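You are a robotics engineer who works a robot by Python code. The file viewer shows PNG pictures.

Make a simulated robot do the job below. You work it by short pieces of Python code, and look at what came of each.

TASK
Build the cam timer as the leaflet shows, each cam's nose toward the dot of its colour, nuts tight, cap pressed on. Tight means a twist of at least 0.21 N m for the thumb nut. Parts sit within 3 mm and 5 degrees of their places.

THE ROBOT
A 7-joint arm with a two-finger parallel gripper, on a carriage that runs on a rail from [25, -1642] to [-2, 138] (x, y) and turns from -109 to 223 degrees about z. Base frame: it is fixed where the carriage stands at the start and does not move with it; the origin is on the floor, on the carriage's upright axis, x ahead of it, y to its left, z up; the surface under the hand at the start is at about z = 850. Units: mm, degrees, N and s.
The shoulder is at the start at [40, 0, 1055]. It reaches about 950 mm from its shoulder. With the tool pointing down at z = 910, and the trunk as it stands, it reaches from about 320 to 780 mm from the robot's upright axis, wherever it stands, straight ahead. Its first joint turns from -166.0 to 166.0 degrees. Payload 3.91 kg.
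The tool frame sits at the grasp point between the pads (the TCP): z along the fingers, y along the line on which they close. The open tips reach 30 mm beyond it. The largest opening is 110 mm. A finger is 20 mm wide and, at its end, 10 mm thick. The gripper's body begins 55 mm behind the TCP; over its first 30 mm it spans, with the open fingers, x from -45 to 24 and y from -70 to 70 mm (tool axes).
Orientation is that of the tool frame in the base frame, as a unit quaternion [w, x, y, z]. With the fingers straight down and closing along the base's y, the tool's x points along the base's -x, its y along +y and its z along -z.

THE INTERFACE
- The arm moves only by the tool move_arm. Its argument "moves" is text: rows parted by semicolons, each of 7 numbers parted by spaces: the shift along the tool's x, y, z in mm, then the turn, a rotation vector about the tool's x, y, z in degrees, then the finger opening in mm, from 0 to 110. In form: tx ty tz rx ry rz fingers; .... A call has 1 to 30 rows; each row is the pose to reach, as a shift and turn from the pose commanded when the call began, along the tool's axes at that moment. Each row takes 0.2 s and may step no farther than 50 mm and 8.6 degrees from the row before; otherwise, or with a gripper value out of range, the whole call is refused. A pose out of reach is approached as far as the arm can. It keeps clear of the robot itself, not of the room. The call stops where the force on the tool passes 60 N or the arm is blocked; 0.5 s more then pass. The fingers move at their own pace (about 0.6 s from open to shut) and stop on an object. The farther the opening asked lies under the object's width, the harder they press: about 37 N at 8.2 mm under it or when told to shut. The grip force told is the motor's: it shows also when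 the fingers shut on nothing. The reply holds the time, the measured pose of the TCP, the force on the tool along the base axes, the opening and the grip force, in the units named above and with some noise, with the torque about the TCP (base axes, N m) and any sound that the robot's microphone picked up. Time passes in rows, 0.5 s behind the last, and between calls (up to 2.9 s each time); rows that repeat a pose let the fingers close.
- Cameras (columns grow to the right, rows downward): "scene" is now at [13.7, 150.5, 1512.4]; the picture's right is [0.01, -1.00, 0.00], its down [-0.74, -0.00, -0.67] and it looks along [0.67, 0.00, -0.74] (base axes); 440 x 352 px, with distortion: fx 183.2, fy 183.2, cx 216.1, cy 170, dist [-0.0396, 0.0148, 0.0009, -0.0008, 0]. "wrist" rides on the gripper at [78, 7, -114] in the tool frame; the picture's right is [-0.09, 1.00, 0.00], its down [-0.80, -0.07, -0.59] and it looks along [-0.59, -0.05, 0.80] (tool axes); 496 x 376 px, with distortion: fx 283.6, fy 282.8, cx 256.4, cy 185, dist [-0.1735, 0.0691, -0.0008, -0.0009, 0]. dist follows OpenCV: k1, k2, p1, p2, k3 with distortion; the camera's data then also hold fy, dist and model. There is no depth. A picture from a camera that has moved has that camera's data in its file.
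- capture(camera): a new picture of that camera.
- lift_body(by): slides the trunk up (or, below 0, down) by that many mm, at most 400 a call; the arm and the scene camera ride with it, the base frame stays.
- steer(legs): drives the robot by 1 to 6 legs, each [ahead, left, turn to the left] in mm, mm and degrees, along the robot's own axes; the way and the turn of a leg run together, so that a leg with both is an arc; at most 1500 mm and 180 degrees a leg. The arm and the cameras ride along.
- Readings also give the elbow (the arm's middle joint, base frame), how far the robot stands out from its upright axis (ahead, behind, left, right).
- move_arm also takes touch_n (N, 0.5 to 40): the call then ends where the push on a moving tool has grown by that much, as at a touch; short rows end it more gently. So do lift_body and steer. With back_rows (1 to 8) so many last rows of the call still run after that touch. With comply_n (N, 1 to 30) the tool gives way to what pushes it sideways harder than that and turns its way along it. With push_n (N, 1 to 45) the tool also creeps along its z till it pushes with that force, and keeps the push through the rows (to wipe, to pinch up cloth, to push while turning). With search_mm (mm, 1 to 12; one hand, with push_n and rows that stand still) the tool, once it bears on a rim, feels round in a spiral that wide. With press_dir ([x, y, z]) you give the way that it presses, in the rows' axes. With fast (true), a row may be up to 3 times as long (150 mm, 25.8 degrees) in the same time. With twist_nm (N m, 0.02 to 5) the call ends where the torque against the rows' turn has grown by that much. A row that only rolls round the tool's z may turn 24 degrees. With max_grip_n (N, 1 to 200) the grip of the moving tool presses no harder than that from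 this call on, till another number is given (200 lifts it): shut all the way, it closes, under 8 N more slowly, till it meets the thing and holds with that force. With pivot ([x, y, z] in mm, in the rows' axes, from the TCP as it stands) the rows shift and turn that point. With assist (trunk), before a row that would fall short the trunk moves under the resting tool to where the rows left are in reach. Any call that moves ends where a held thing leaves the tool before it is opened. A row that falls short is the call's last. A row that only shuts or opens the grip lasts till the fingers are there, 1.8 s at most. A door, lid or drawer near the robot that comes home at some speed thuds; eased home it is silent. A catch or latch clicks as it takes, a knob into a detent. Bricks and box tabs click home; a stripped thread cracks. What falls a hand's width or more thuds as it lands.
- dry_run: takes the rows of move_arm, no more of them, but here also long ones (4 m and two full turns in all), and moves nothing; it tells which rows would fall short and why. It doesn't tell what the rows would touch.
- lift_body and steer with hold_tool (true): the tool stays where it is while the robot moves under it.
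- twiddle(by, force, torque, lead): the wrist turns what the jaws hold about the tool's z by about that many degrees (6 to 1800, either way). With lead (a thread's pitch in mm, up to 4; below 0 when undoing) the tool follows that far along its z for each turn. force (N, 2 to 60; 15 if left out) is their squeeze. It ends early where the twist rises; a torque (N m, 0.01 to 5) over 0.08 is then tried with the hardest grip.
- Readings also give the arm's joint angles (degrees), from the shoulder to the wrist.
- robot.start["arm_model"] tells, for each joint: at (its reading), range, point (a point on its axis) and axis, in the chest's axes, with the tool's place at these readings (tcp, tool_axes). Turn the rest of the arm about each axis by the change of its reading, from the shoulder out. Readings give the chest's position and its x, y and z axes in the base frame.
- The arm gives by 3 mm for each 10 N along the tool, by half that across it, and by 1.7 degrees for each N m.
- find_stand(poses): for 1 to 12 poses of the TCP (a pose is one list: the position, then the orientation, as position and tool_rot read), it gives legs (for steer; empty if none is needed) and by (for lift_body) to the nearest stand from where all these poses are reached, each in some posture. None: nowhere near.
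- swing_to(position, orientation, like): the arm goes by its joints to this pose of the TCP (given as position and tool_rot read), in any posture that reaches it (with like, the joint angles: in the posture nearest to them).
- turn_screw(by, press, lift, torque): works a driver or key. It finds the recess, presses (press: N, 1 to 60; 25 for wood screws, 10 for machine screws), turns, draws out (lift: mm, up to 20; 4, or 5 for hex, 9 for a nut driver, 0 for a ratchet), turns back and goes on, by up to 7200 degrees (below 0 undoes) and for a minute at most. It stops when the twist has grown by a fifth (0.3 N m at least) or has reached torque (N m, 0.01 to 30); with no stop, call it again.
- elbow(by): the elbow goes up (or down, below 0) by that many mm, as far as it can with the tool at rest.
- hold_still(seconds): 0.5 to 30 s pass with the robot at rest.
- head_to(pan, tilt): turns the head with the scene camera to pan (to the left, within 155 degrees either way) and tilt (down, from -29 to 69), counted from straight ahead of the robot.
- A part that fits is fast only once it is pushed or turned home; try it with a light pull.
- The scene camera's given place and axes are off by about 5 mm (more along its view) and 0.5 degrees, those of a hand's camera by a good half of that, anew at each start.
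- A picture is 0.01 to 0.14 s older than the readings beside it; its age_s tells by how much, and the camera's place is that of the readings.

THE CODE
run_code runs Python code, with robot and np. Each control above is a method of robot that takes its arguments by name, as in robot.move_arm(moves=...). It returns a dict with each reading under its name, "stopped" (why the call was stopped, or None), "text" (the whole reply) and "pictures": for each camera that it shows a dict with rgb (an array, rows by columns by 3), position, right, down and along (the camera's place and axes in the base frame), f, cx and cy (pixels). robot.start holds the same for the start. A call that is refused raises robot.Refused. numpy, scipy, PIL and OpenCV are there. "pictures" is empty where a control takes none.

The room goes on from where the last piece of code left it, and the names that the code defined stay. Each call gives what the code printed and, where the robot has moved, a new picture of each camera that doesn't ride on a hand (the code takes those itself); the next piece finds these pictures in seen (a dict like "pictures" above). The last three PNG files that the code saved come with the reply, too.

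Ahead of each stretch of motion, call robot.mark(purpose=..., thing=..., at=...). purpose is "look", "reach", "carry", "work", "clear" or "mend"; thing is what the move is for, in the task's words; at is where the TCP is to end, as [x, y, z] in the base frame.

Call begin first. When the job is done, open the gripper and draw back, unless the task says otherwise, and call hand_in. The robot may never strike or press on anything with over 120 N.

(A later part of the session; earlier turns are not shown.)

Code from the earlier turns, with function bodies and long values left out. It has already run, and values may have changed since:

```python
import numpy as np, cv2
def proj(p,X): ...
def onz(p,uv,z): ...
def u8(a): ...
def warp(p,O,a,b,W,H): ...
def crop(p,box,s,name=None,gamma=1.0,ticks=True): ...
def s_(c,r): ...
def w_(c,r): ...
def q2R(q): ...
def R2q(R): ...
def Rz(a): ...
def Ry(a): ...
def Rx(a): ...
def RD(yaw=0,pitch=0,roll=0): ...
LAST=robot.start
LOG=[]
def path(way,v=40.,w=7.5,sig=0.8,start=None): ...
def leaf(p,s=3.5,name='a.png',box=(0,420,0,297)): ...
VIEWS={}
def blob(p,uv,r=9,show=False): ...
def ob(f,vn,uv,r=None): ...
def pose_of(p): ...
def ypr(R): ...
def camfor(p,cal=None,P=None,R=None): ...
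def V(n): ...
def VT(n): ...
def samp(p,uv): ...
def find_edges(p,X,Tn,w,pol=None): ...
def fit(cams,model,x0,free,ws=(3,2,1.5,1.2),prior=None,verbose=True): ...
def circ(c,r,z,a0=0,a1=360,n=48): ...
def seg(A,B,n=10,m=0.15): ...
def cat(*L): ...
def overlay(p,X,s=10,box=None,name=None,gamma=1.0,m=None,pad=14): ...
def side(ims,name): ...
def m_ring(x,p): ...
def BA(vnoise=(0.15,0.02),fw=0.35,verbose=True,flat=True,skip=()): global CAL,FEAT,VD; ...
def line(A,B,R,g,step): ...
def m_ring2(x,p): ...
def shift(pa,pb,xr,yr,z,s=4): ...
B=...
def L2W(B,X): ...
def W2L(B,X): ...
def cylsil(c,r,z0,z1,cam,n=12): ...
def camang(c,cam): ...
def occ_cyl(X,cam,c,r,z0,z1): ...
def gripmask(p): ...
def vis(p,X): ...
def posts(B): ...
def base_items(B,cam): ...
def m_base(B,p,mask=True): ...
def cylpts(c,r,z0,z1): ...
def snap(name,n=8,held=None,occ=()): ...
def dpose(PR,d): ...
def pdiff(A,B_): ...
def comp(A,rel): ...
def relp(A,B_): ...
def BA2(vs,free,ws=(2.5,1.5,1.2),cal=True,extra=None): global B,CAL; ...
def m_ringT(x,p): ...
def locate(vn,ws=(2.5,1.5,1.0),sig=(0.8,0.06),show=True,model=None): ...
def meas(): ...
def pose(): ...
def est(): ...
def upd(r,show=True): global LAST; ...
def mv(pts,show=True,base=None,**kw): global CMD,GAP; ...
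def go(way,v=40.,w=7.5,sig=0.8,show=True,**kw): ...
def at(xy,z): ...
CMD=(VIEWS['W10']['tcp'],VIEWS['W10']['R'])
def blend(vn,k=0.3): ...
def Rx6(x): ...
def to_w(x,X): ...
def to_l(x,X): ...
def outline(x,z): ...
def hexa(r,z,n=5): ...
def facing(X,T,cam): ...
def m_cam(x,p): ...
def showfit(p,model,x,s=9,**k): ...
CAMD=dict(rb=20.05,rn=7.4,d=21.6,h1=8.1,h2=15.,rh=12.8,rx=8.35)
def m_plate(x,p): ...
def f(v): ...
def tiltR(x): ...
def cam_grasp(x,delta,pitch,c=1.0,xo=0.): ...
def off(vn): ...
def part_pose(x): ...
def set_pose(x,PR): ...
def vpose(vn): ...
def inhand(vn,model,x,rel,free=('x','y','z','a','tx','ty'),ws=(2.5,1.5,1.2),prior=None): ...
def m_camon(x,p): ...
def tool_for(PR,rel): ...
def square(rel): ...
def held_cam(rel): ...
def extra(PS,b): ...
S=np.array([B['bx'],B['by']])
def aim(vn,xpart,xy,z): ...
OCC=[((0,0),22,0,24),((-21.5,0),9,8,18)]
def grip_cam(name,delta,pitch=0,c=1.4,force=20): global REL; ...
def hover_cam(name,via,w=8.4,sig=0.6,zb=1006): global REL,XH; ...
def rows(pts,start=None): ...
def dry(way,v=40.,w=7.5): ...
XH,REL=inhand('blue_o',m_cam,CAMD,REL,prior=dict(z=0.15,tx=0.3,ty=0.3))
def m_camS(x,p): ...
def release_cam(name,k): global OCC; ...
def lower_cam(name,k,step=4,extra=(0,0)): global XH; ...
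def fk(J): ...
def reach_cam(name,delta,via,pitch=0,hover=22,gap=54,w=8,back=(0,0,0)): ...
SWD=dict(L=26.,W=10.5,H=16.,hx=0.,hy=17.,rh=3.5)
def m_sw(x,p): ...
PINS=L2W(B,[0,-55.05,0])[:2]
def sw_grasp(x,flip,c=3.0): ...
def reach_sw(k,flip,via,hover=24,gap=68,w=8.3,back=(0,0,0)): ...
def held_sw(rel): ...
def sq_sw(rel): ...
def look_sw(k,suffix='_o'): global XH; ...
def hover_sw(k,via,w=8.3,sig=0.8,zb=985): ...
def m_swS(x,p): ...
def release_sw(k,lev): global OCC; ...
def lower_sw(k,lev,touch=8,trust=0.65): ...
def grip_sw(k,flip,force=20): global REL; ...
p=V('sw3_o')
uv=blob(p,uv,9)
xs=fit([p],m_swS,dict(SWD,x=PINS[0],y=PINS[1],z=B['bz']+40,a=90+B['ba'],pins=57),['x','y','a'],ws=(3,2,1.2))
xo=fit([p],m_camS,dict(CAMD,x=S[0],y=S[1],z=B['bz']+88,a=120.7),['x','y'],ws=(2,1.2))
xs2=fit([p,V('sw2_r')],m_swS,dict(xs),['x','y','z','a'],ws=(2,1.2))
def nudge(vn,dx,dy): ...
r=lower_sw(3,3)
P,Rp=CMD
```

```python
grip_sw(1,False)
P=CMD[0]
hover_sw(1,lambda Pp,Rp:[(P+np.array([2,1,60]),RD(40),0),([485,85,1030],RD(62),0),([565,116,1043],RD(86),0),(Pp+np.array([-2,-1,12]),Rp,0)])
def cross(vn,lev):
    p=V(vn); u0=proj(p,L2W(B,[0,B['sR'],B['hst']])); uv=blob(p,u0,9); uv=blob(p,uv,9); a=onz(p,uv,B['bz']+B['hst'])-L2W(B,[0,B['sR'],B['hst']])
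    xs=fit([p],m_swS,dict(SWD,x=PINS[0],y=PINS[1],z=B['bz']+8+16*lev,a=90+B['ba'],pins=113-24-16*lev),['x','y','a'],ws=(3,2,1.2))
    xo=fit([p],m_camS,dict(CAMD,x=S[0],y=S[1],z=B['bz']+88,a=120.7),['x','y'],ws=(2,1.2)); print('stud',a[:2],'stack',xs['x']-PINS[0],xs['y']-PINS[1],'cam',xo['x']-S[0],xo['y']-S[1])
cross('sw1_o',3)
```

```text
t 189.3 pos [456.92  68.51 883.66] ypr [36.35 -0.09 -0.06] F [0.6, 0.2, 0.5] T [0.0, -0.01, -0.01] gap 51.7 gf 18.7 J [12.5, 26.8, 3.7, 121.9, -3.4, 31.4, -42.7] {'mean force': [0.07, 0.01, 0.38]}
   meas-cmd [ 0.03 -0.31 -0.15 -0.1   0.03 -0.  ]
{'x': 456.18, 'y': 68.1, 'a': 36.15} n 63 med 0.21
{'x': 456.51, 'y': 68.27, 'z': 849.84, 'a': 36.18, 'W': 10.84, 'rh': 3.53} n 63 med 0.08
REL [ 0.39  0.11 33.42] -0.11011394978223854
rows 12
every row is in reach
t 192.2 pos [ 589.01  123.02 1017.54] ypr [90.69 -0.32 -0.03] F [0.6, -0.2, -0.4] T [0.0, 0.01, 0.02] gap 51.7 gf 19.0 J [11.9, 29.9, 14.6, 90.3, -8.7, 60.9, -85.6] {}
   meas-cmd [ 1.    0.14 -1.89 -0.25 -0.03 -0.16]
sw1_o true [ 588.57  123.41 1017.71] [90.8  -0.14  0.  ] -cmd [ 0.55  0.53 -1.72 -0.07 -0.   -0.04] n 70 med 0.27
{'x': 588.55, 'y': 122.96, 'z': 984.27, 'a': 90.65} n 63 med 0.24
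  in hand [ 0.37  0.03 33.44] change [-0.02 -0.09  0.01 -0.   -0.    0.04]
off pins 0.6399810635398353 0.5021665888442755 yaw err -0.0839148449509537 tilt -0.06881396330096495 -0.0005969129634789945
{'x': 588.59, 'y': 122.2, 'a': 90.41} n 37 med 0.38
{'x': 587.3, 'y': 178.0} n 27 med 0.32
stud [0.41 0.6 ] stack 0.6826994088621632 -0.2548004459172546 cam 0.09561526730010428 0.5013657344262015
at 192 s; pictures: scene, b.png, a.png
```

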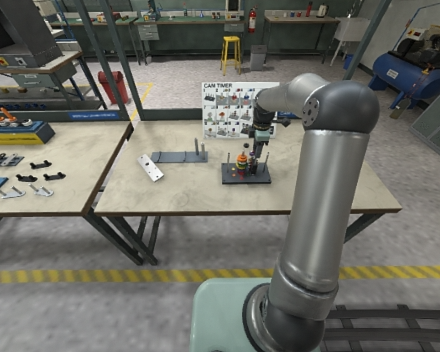

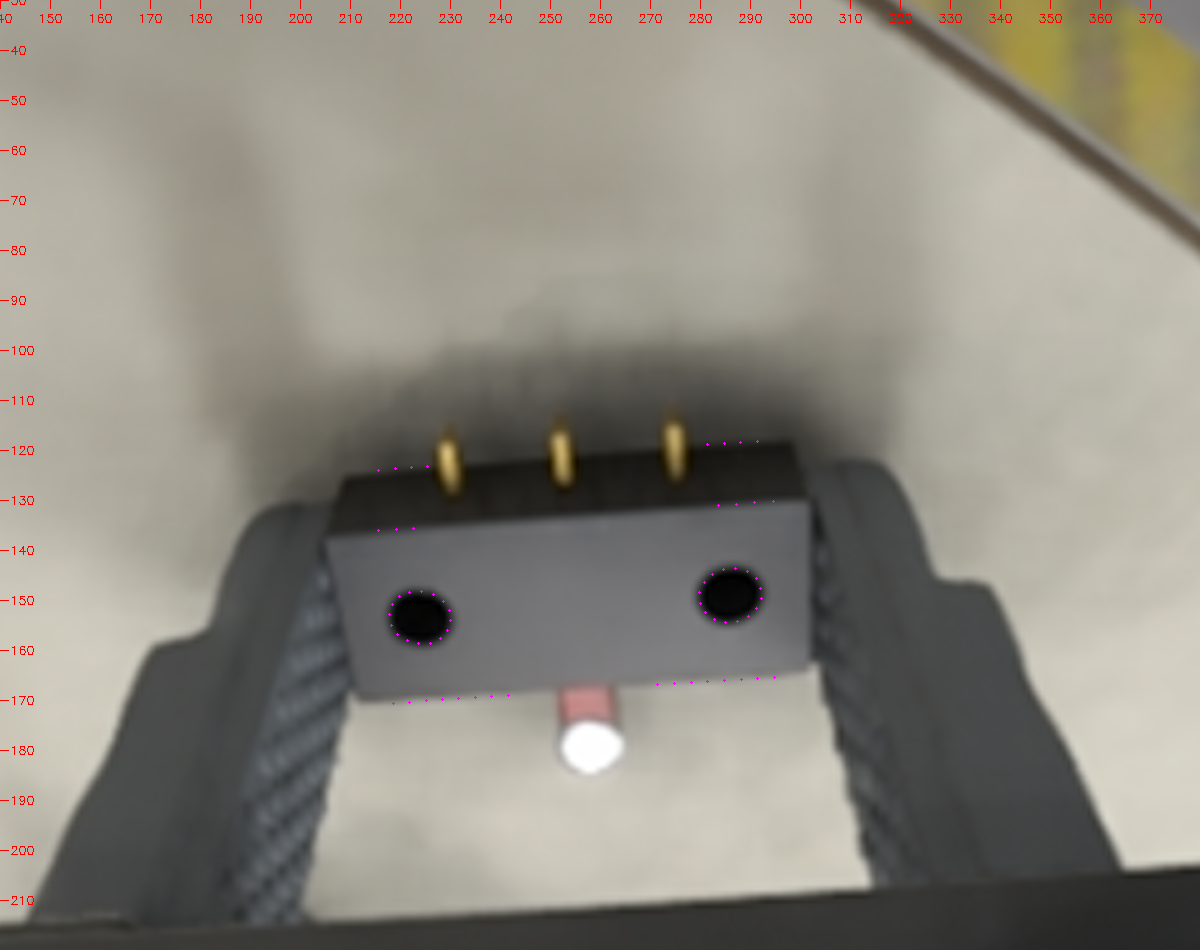

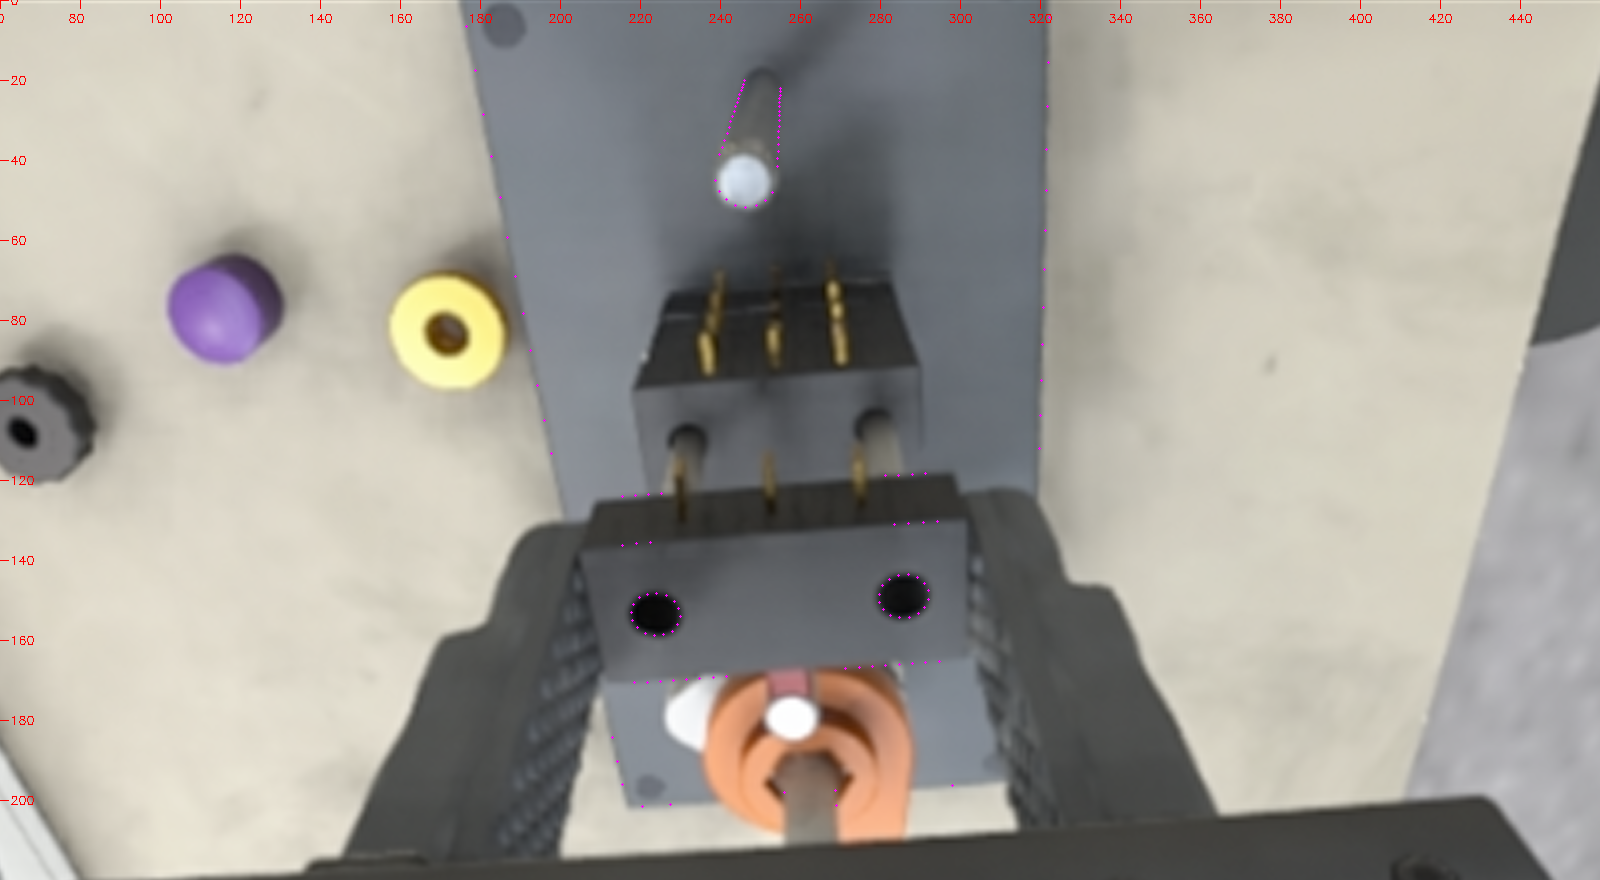

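```python
nudge('sw1_o',-0.35,-0.4)
E0=np.array([-0.2,0.1,0])
r=lower_sw(1,4)
if not r['stopped']: release_sw(1,4)
```

```text
t 195.4 pos [588.17 122.81 972.57] ypr [90.58 -0.33  0.04] F [0.4, 0.3, 0.8] T [0.0, -0.02, 0.02] gap 51.7 gf 18.4 J [11.6, 33.0, 14.1, 93.1, -9.7, 55.1, -84.7] {}
   meas-cmd [ 0.16  0.01 -1.43 -0.26  0.03 -0.33]
sw1_d true [588.05 123.57 972.54] [90.82 -0.12  0.02] -cmd [ 0.04  0.77 -1.46 -0.05  0.02 -0.09] n 62 med 0.28
off pins 0.022594828929982214 0.6556327473508787 above seat 1.2705549527046287
t 196.0 pos [588.17 122.8  972.52] ypr [90.58 -0.33  0.04] F [-0.1, 0.9, -0.5] T [-0.01, -0.01, -0.01] gap 59.7 gf 0.1 J [11.5, 33.0, 14.1, 93.1, -9.7, 55.1, -84.7] {'mean force': [0.2, 0.23, -0.23]}
   meas-cmd [ 0.16  0.   -1.48 -0.26  0.03 -0.33]
sw1_r true [588.01 123.55 972.17] [90.82 -0.13  0.02] -cmd [-0.    0.75 -1.83 -0.06  0.02 -0.1 ] n 73 med 0.33
{'x': 587.99, 'z': 938.49, 'a': 90.45} n 37 med 0.13
seat 72.64614102804296 wanted 72
at 196 s; pictures: scene, a.png, b.png
```

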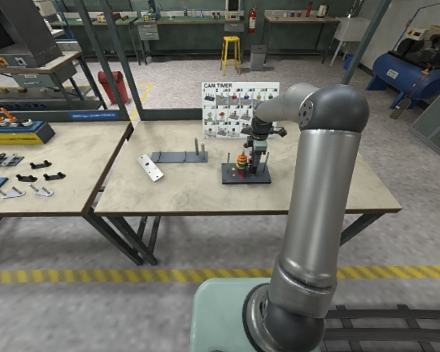

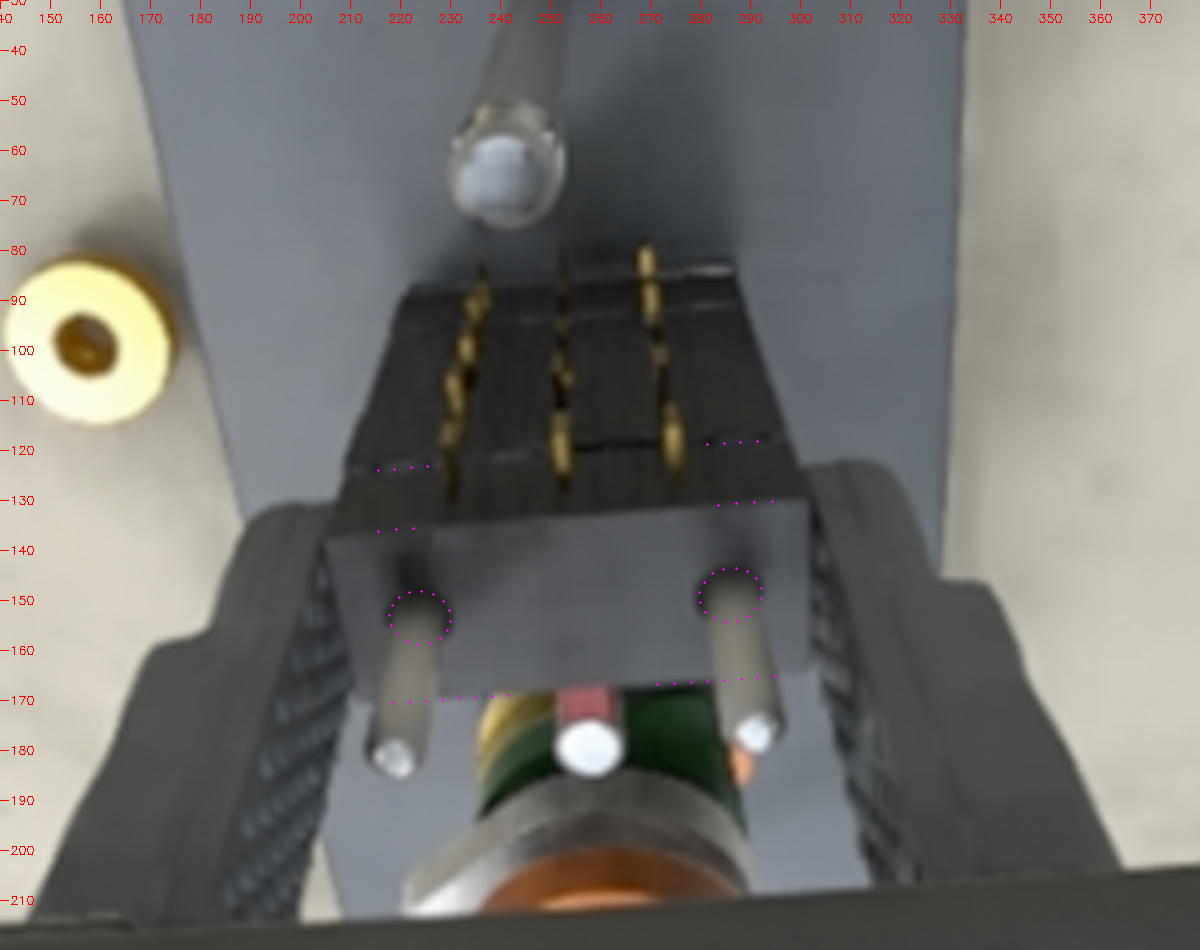

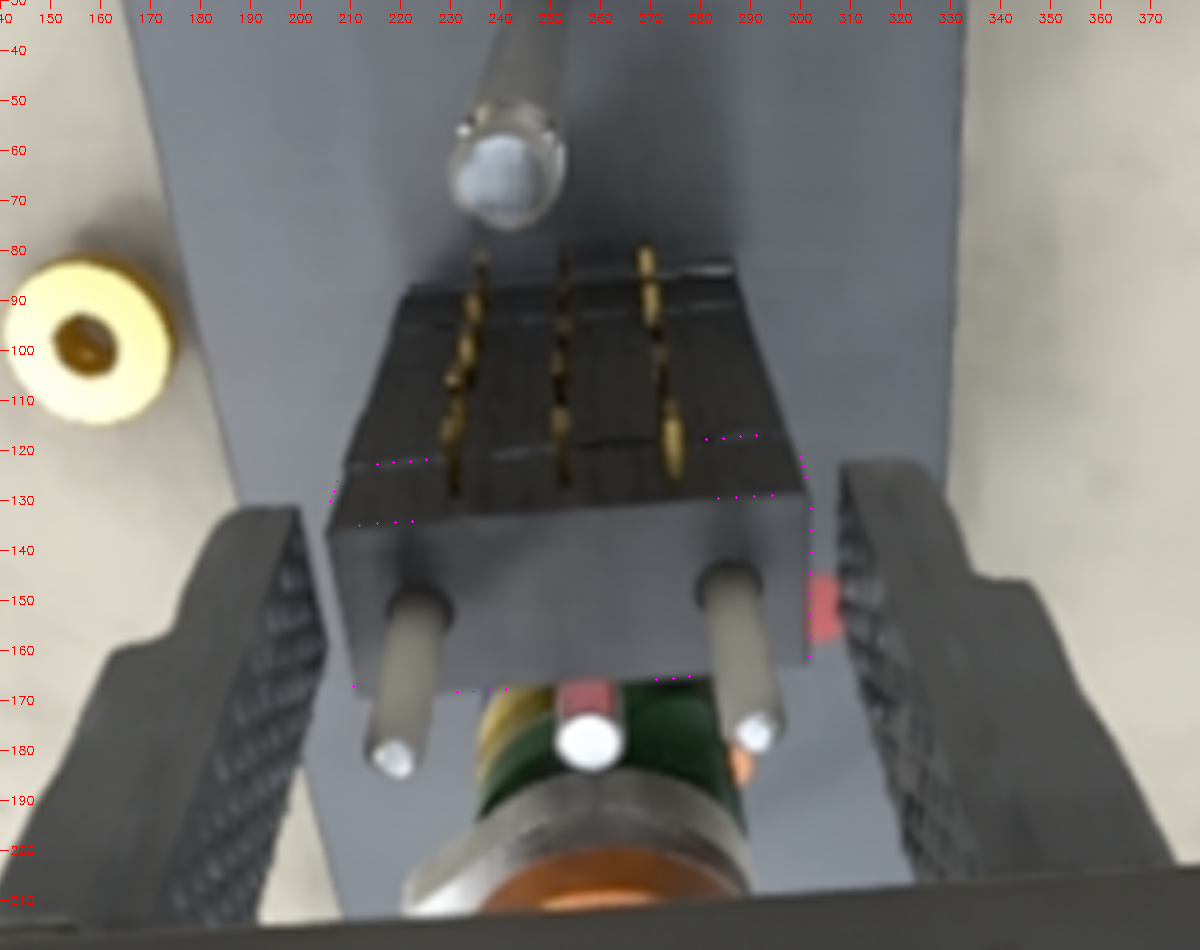

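```python
def drive(left):
    global CMD
    c0=np.mean([l['chest position'] for l in LOG[-4:]],0); A0=np.array(LAST['chest axes'])
    r=upd(robot.steer(legs=[[-left*27/1780,left,0]])); c1=np.array(r['chest position']); A1=np.array(r['chest axes'])
    print('chest',c0,c1,A1.round(4).tolist(),r['stopped'])
    dy=np.degrees(np.arctan2(A1[0,1],A1[0,0])-np.arctan2(A0[0,1],A0[0,0]))
    Q=Rz(dy); d=CMD[0]-c0; CMD=(np.r_[(c1+Q@d)[:2],CMD[0][2]],Q@CMD[1]); print('dyaw',dy,'meas-cmd',pdiff(est(),CMD))
P,Rp=CMD
robot.mark(purpose='reach',thing='switch',at=[672.6,-387.3,883])
go([(at(P,1030),Rp,62),([600,70,1050],RD(70),68)])
drive(-210)
reach_sw(6,True,[([650,-330,1010],RD(5),68)],back=(-5,6,0))
```

```text
t 197.8 pos [ 600.3    70.46 1050.14] ypr [69.73 -0.17 -0.09] F [0.4, -0.7, -0.2] T [-0.01, -0.02, 0.0] gap 68.4 gf 0.0 J [13.6, 30.1, 9.9, 84.1, -5.6, 66.3, -72.6] {}
   meas-cmd [ 0.3   0.46  0.14 -0.19 -0.03 -0.27]
t 199.7 pos [ 602.58 -138.41 1050.09] ypr [69.7  -0.17 -0.06] F [0.4, -0.7, 0.2] T [0.0, 0.03, -0.03] gap 68.4 gf 0.1 J [13.6, 30.1, 9.9, 84.1, -5.6, 66.3, -72.6] {}
chest [  -1.28  138.1  1055.1 ] [   0.5  -70.4 1055. ] [[1.0, -0.0017, 0.0], [0.0017, 1.0, 0.0001], [0.0, -0.0001, 1.0]] None
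dyaw -0.09740273134101439 meas-cmd [ 0.92  1.11  0.09 -0.18 -0.   -0.2 ]
every row is in reach
t 203.2 pos [ 674.64 -389.23  908.35] ypr [-4.87  0.    0.11] F [-0.5, -0.1, 0.6] T [0.02, 0.01, 0.02] gap 68.4 gf 0.1 J [24.1, 63.1, -6.4, 45.8, 6.1, 71.4, -24.3] {}
   meas-cmd [ 2.06 -1.89  0.95  0.11 -0.01 -0.39]
{'x': 673.98, 'y': -389.03, 'a': 175.51} n 96 med 0.19
{'x': 674.3, 'y': -389.06, 'z': 849.86, 'a': 175.45, 'L': 25.85, 'W': 10.75, 'H': 15.48, 'rh': 3.33} n 96 med 0.08
at 203 s; pictures: scene, a.png
```

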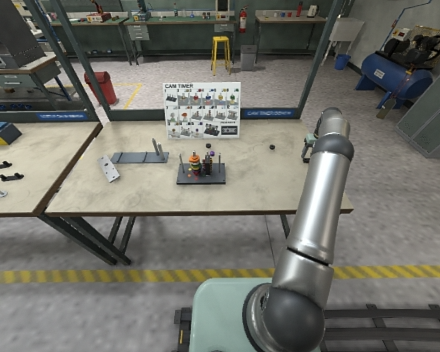

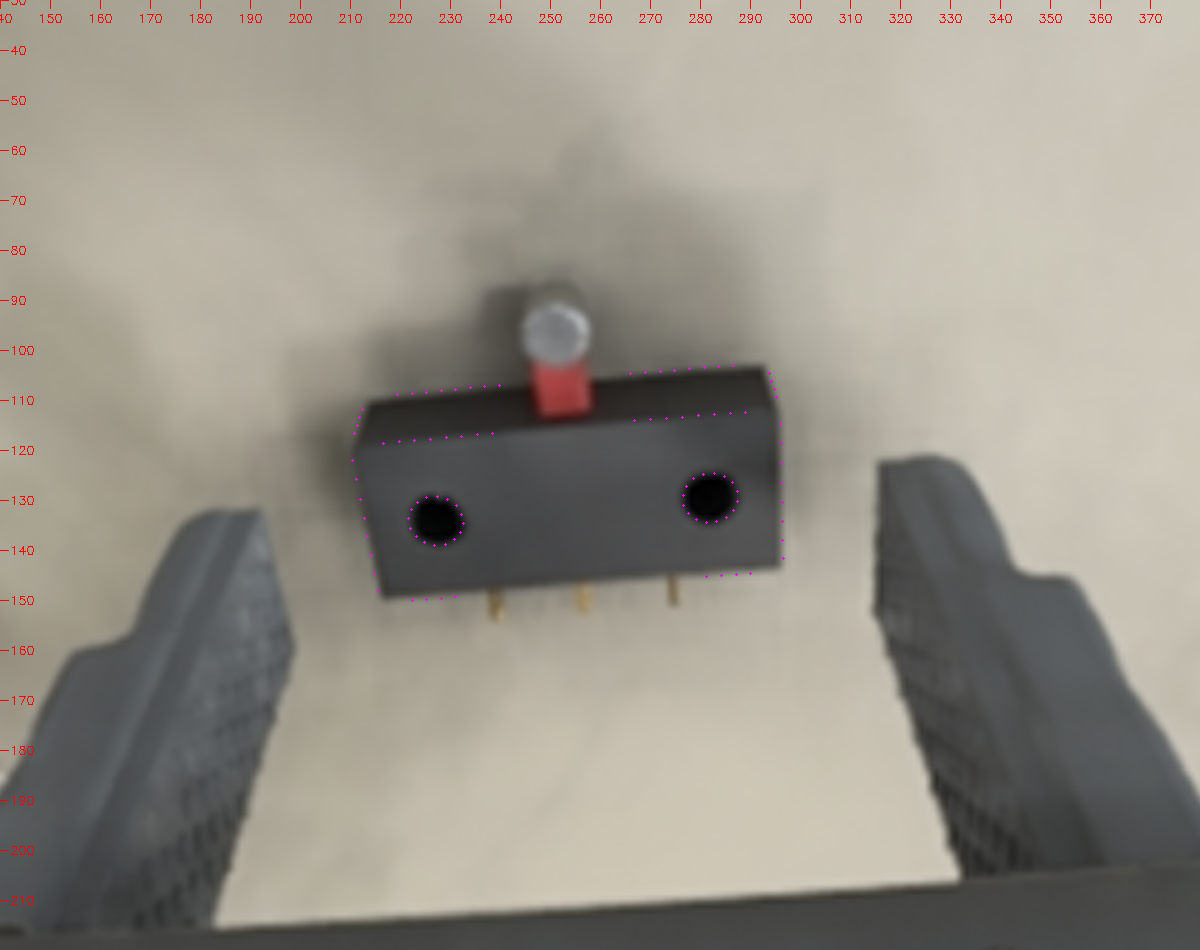

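```python
grip_sw(6,True)
P=CMD[0]
hover_sw(6,lambda Pp,Rp:[(P+np.array([-4,8,50]),RD(-7),0),([645,-230,1025],RD(-32),0),([595,85,1045],RD(-84),0),(Pp+np.array([1,-2,12]),Rp,0)])
xo=fit([V('sw6_o')],m_camS,dict(CAMD,x=S[0],y=S[1],z=B['bz']+88,a=120.7),['x','y'],ws=(2,1.2)); print('cam',xo['x']-S[0],xo['y']-S[1])
xo=fit([V('sw4_o')],m_camS,dict(CAMD,x=S[0],y=S[1],z=B['bz']+88,a=120.7),['x','y'],ws=(2,1.2)); print('cam before',xo['x']-S[0],xo['y']-S[1])
```

```text
t 205.3 pos [ 674.23 -389.2   883.72] ypr [-4.77 -0.03 -0.25] F [-0.5, 0.1, -0.7] T [0.03, -0.01, 0.02] gap 51.5 gf 19.1 J [23.9, 64.6, -6.5, 47.0, 6.0, 68.6, -24.2] {'mean force': [0.11, -0.28, 0.06]}
   meas-cmd [ 1.9  -1.68  1.08 -0.24  0.05 -0.28]
{'x': 674.23, 'y': -389.0, 'a': 175.37} n 71 med 0.14
{'x': 674.12, 'y': -388.97, 'z': 850.56, 'a': 175.34, 'W': 10.74, 'rh': 3.41} n 71 med 0.10
REL [-0.28  0.1  32.97] -0.046662090903100126
rows 19
every row is in reach
t 209.3 pos [ 590.8   123.36 1018.01] ypr [-89.36   0.01   0.1 ] F [0.5, 0.3, 0.2] T [0.0, -0.01, 0.01] gap 51.5 gf 19.0 J [-33.2, 35.3, -20.6, 82.5, 12.9, 64.5, 99.8] {}
   meas-cmd [ 2.99  0.64 -0.96 -0.03 -0.1  -0.05]
sw6_o true [ 590.25  123.53 1017.63] [-89.35  -0.01   0.05] -cmd [ 2.44  0.81 -1.34 -0.01 -0.05 -0.04] n 77 med 0.22
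{'x': 590.24, 'y': 123.39, 'z': 984.68, 'a': 90.59} n 71 med 0.19
  in hand [-0.15 -0.03 32.95] change [ 0.14 -0.13 -0.02 -0.    0.    0.11]
off pins 2.3366070787250237 0.9404705651674732 yaw err -0.14879238776541115 tilt -0.01085387270920852 -0.05247371984669305
{'x': 587.56, 'y': 177.82} n 80 med 0.24
cam 0.3542807061791109 0.3236947067045435
{'x': 587.51, 'y': 177.55} n 81 med 0.16
cam before 0.3077776821281759 0.050543795624406584
at 209 s; pictures: scene, b.png, a.png
```

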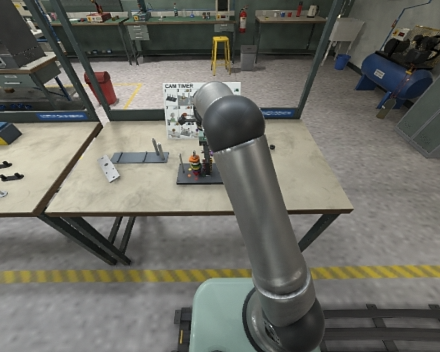

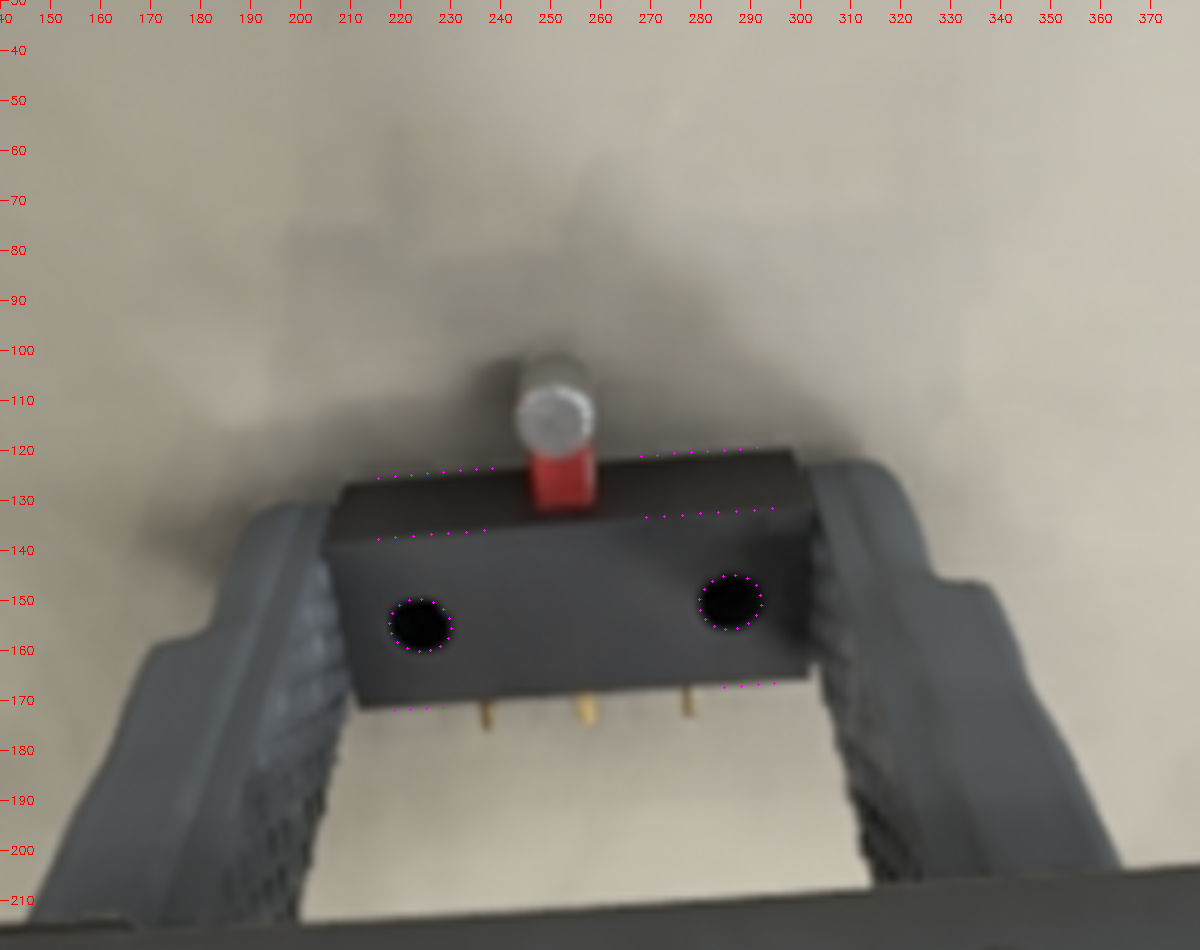

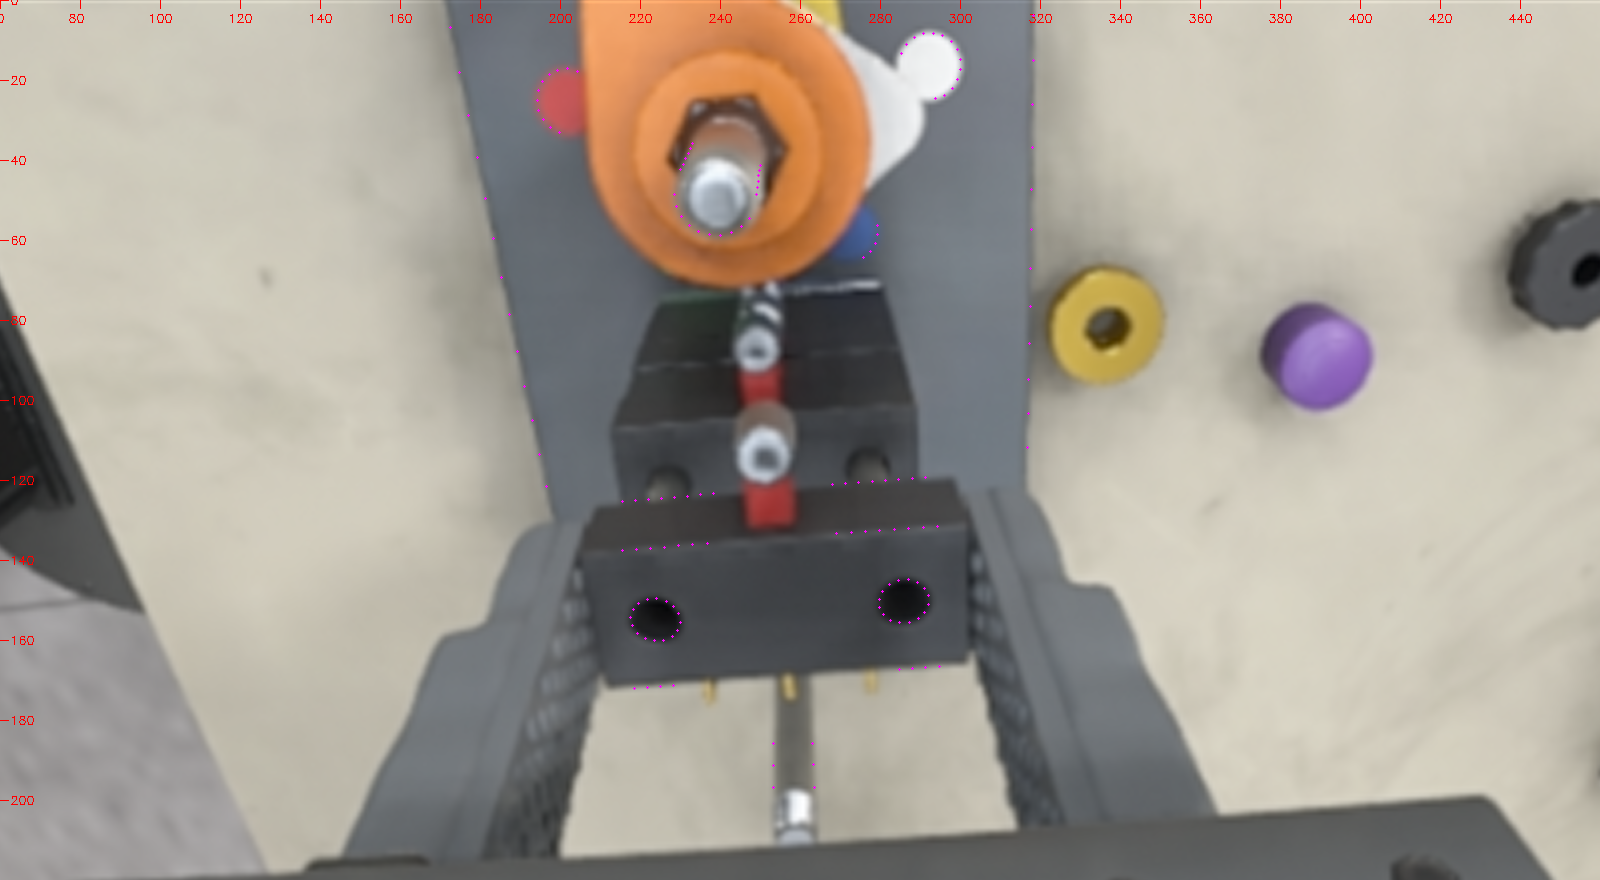

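```python
nudge('sw6_o',-0.05,-0.2)
E0=np.array([1.8,0.4,0])
r=lower_sw(6,5)
if not r['stopped']: release_sw(6,5)
```

```text
t 211.7 pos [588.27 122.38 989.9 ] ypr [-89.35   0.     0.13] F [1.1, -0.6, -0.1] T [-0.01, -0.01, 0.01] gap 51.5 gf 18.9 J [-33.0, 36.7, -20.1, 85.0, 13.6, 60.6, 99.1] {}
   meas-cmd [ 2.43  0.28  0.76 -0.02 -0.13 -0.16]
sw6_d true [587.62 122.35 990.  ] [-89.23  -0.03   0.09] -cmd [ 1.77  0.25  0.87  0.   -0.09 -0.04] n 37 med 0.23
off pins -0.13479556714310093 -0.36870504776405255 above seat 3.191692859158252
t 212.2 pos [588.3  122.   989.83] ypr [-89.35  -0.01   0.14] F [-0.7, 0.3, 0.1] T [0.02, -0.02, 0.0] gap 59.6 gf 0.0 J [-33.0, 36.7, -20.1, 85.0, 13.6, 60.6, 99.1] {'mean force': [0.12, -0.14, -0.01]}
   meas-cmd [ 2.46 -0.1   0.7  -0.01 -0.14 -0.16]
sw6_r true [586.41 122.29 989.43] [-89.22  -0.02   0.04] -cmd [ 0.57  0.19  0.29 -0.01 -0.04 -0.03] n 21 med 0.54
{'x': 586.29, 'z': 954.97, 'a': 90.93} n 54 med 0.13
seat 89.12917694868202 wanted 88
at 212 s; pictures: scene, a.png, b.png
```

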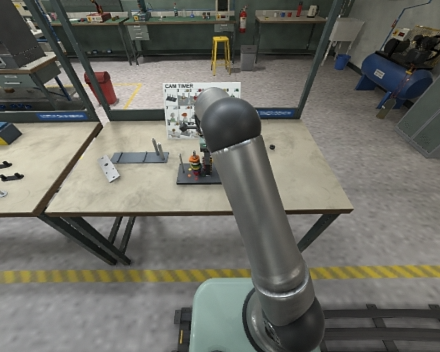

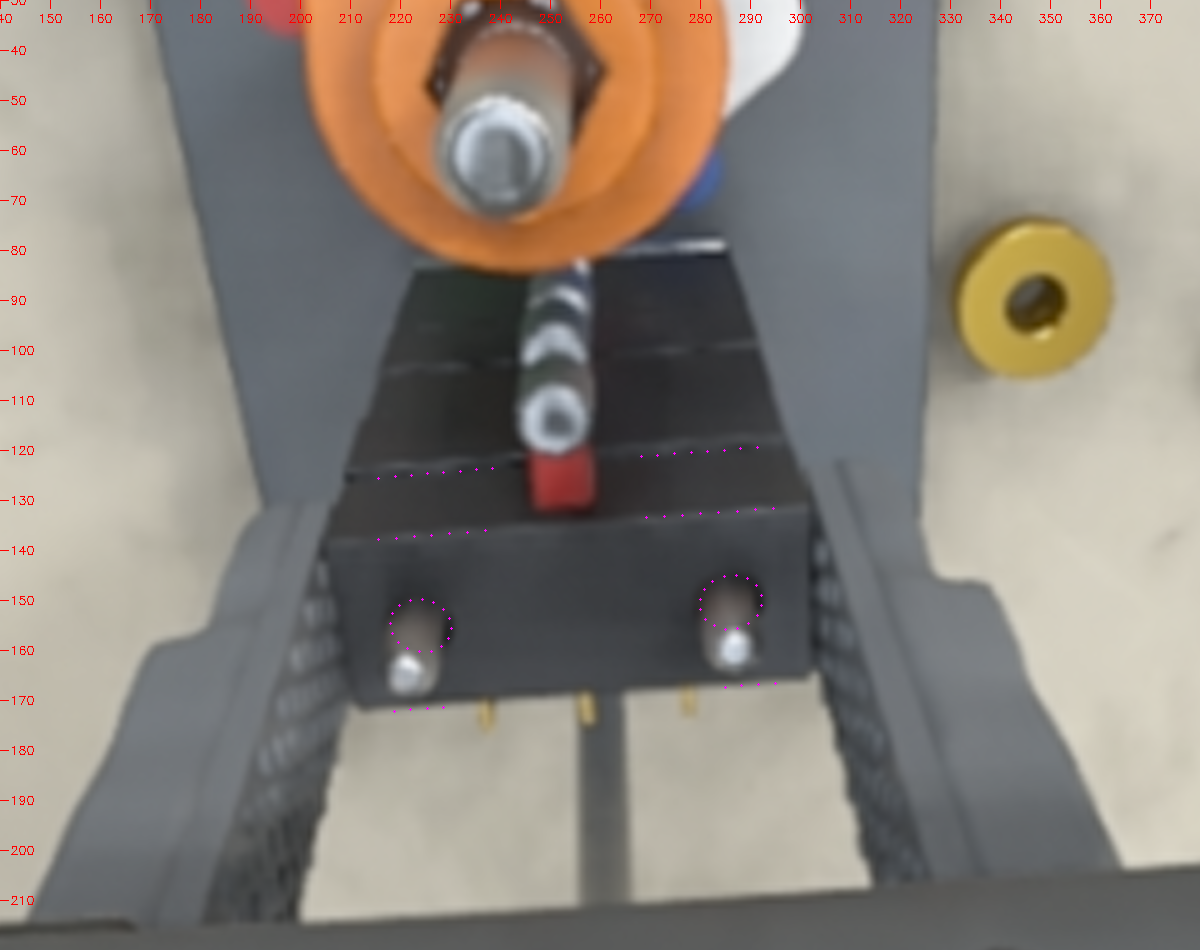

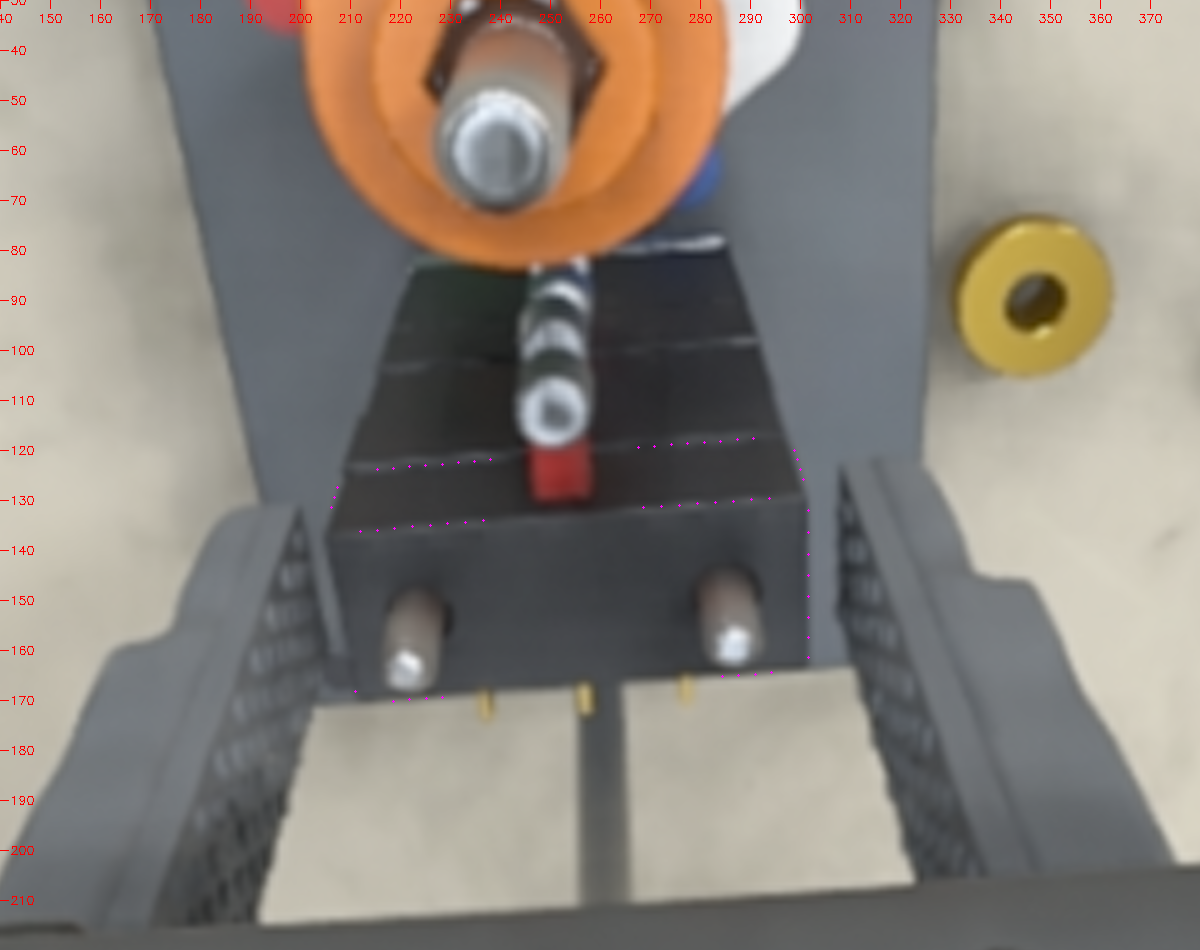

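```python
robot.mark(purpose='clear',thing='switch',at=[588,122,1070])
z0=np.mean([l['chest position'][2] for l in LOG[-4:]])
r=upd(robot.lift_body(by=80)); print(r['chest position'],r['trunk travel left (down, up)'],r['stopped'])
CMD=(CMD[0]+np.array([0,0,r['chest position'][2]-z0]),CMD[1]); print(pdiff(est(),CMD))
robot.mark(purpose='reach',thing='pillar',at=[686.5,358.4,962])
drive(208)
snap('P0'); blend('P0',0.0); crop(V('P0'),(0,0,496,240),3,'a.png')
```

```text
t 213.8 pos [ 588.11  121.39 1069.06] ypr [-89.3   -0.03   0.12] F [0.5, 0.0, -0.7] T [-0.01, -0.03, -0.01] gap 59.6 gf 0.0 J [-34.2, 36.8, -21.9, 85.1, 14.7, 60.9, 98.3] {}
[2.0, -70.7, 1131.6] [-580.0, 10.0] None
[ 2.27 -0.71  1.42  0.01 -0.12 -0.11]
t 215.7 pos [ 585.34  329.13 1068.85] ypr [-89.52   0.05   0.22] F [0.3, 0.8, 0.8] T [0.0, -0.03, -0.02] gap 59.6 gf 0.1 J [-34.2, 36.7, -21.9, 85.0, 14.7, 60.9, 98.3] {}
chest [   1.33  -71.3  1072.72] [  -2.3  138.2 1132.3] [[1.0, -0.0041, 0.0001], [0.0041, 1.0, 0.0001], [-0.0001, -0.0001, 1.0]] None
dyaw -0.1375086483817592 meas-cmd [ 2.66 -1.07  1.22 -0.07 -0.22 -0.19]
at 216 s; pictures: scene, a.png
```

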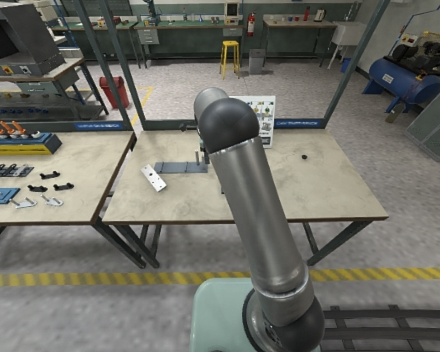

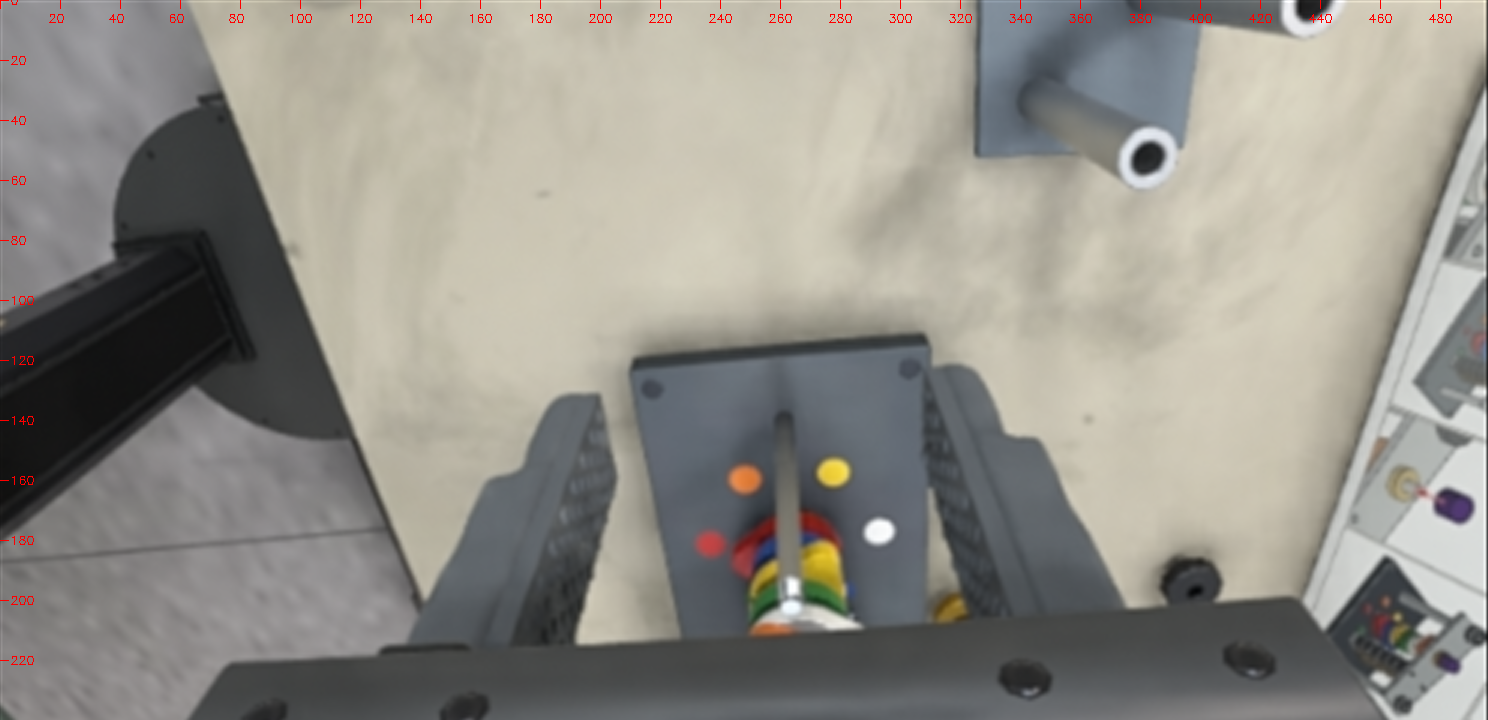

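```python
VIEWS['P0']['occ']=OCC; VIEWS['P0']['cache']={}
locate('P0',ws=(4,2.5,1.5,1),sig=(3,0.2))
p=VIEWS['P0']; d=pdiff(vpose('P0'),CMD); CMD=(0.5*(p['tcp']+est()[0])-np.array([0.2,-0.2,-0.8]),Rz(d[5]+0.05)@CMD[1]); print(CMD[0])
PD=dict(ro=8.,ri=4.5,Lp=105.)
def m_pil(x,p):
    cam=to_l(x,p['position']); L=[]; z1=x['Lp']
    X,T=circ((0,0),x['ro'],z1,n=28); L.append((X,T,np.ones(28))); X,T=circ((0,0),x['ri'],z1,n=20); L.append((X,T,np.ones(20)))
    X,T,_=cylsil((0,0),x['ro'],x.get('z0',4),z1-8,cam,20); L.append((X,T,0.6*np.ones(len(X))))
    a=camang((0,0),cam); X,T=circ((0,0),x['ro'],0,a-60,a+60,10); L.append((X,T,x.get('wb',0.6)*np.ones(10)))
    X,T,m=cat(*L); Xw=to_w(x,X); T=T@Rx6(x).T
    return Xw,T,m*vis(dict(p,held=None,cache=p['cache'].setdefault('nh',{})),Xw)
PI={}
for k,c,vs in ((1,(686.5,358.4),['P0','W3','R1','white_o']),(2,(721.7,393.9),['W3','R1'])):
    PI[k]=fit([V(v) for v in vs],m_pil,dict(PD,x=c[0],y=c[1],z=856,a=0),['x','y','z','ro','ri','Lp'],ws=(3,2,1.2))
side([showfit(V('P0'),m_pil,PI[1],s=8),showfit(V('R1'),m_pil,PI[2],s=6)],'b.png')
x=PI[1]; G=np.array([x['x'],x['y'],x['z']+x['Lp']+0.])
go([(G+np.array([-25,-6,85]),RD(-89.3),36),(G+np.array([0,0,42]),RD(-89.3),34,20)])
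snap('p1_h'); blend('p1_h',0.2)
x=fit([V('p1_h')],m_pil,x,['x','y'],ws=(5,3,1.2)); xf=fit([V('p1_h')],m_pil,x,['x','y','z','ro','ri','Lp'],ws=(1.5,1.2))
showfit(V('p1_h'),m_pil,x,s=5,box=(140,30,380,220),name='a.png')
```

```text
P0 true [ 585.45  328.94 1068.29] [-89.48   0.02   0.2 ] -cmd [ 2.76 -1.26  0.65 -0.04 -0.2  -0.15] n 128 med 0.20
[ 585.2   329.23 1069.37]
{'x': 686.34, 'y': 358.77, 'z': 856.97, 'ro': 7.73, 'ri': 4.24, 'Lp': 104.58} n 308 med 0.18
{'x': 722.3, 'y': 393.82, 'z': 856.41, 'ro': 7.81, 'ri': 3.95, 'Lp': 104.7} n 82 med 0.04
t 217.6 pos [ 687.14  359.71 1003.14] ypr [-89.47   0.03   0.02] F [-0.3, -0.2, -0.2] T [0.05, -0.01, 0.0] gap 34.5 gf 0.0 J [-27.9, 57.9, -19.5, 55.8, 17.6, 68.8, 100.0] {}
   meas-cmd [ 0.8   0.94 -0.41 -0.03 -0.02 -0.17]
{'x': 687.19, 'y': 359.19} n 92 med 0.20
{'x': -43.12, 'y': -8375.95, 'z': -29181.98, 'ro': 873.62, 'ri': 512.01, 'Lp': 12432.28} n 90 med 0.16
at 218 s; pictures: scene, b.png, a.png
```

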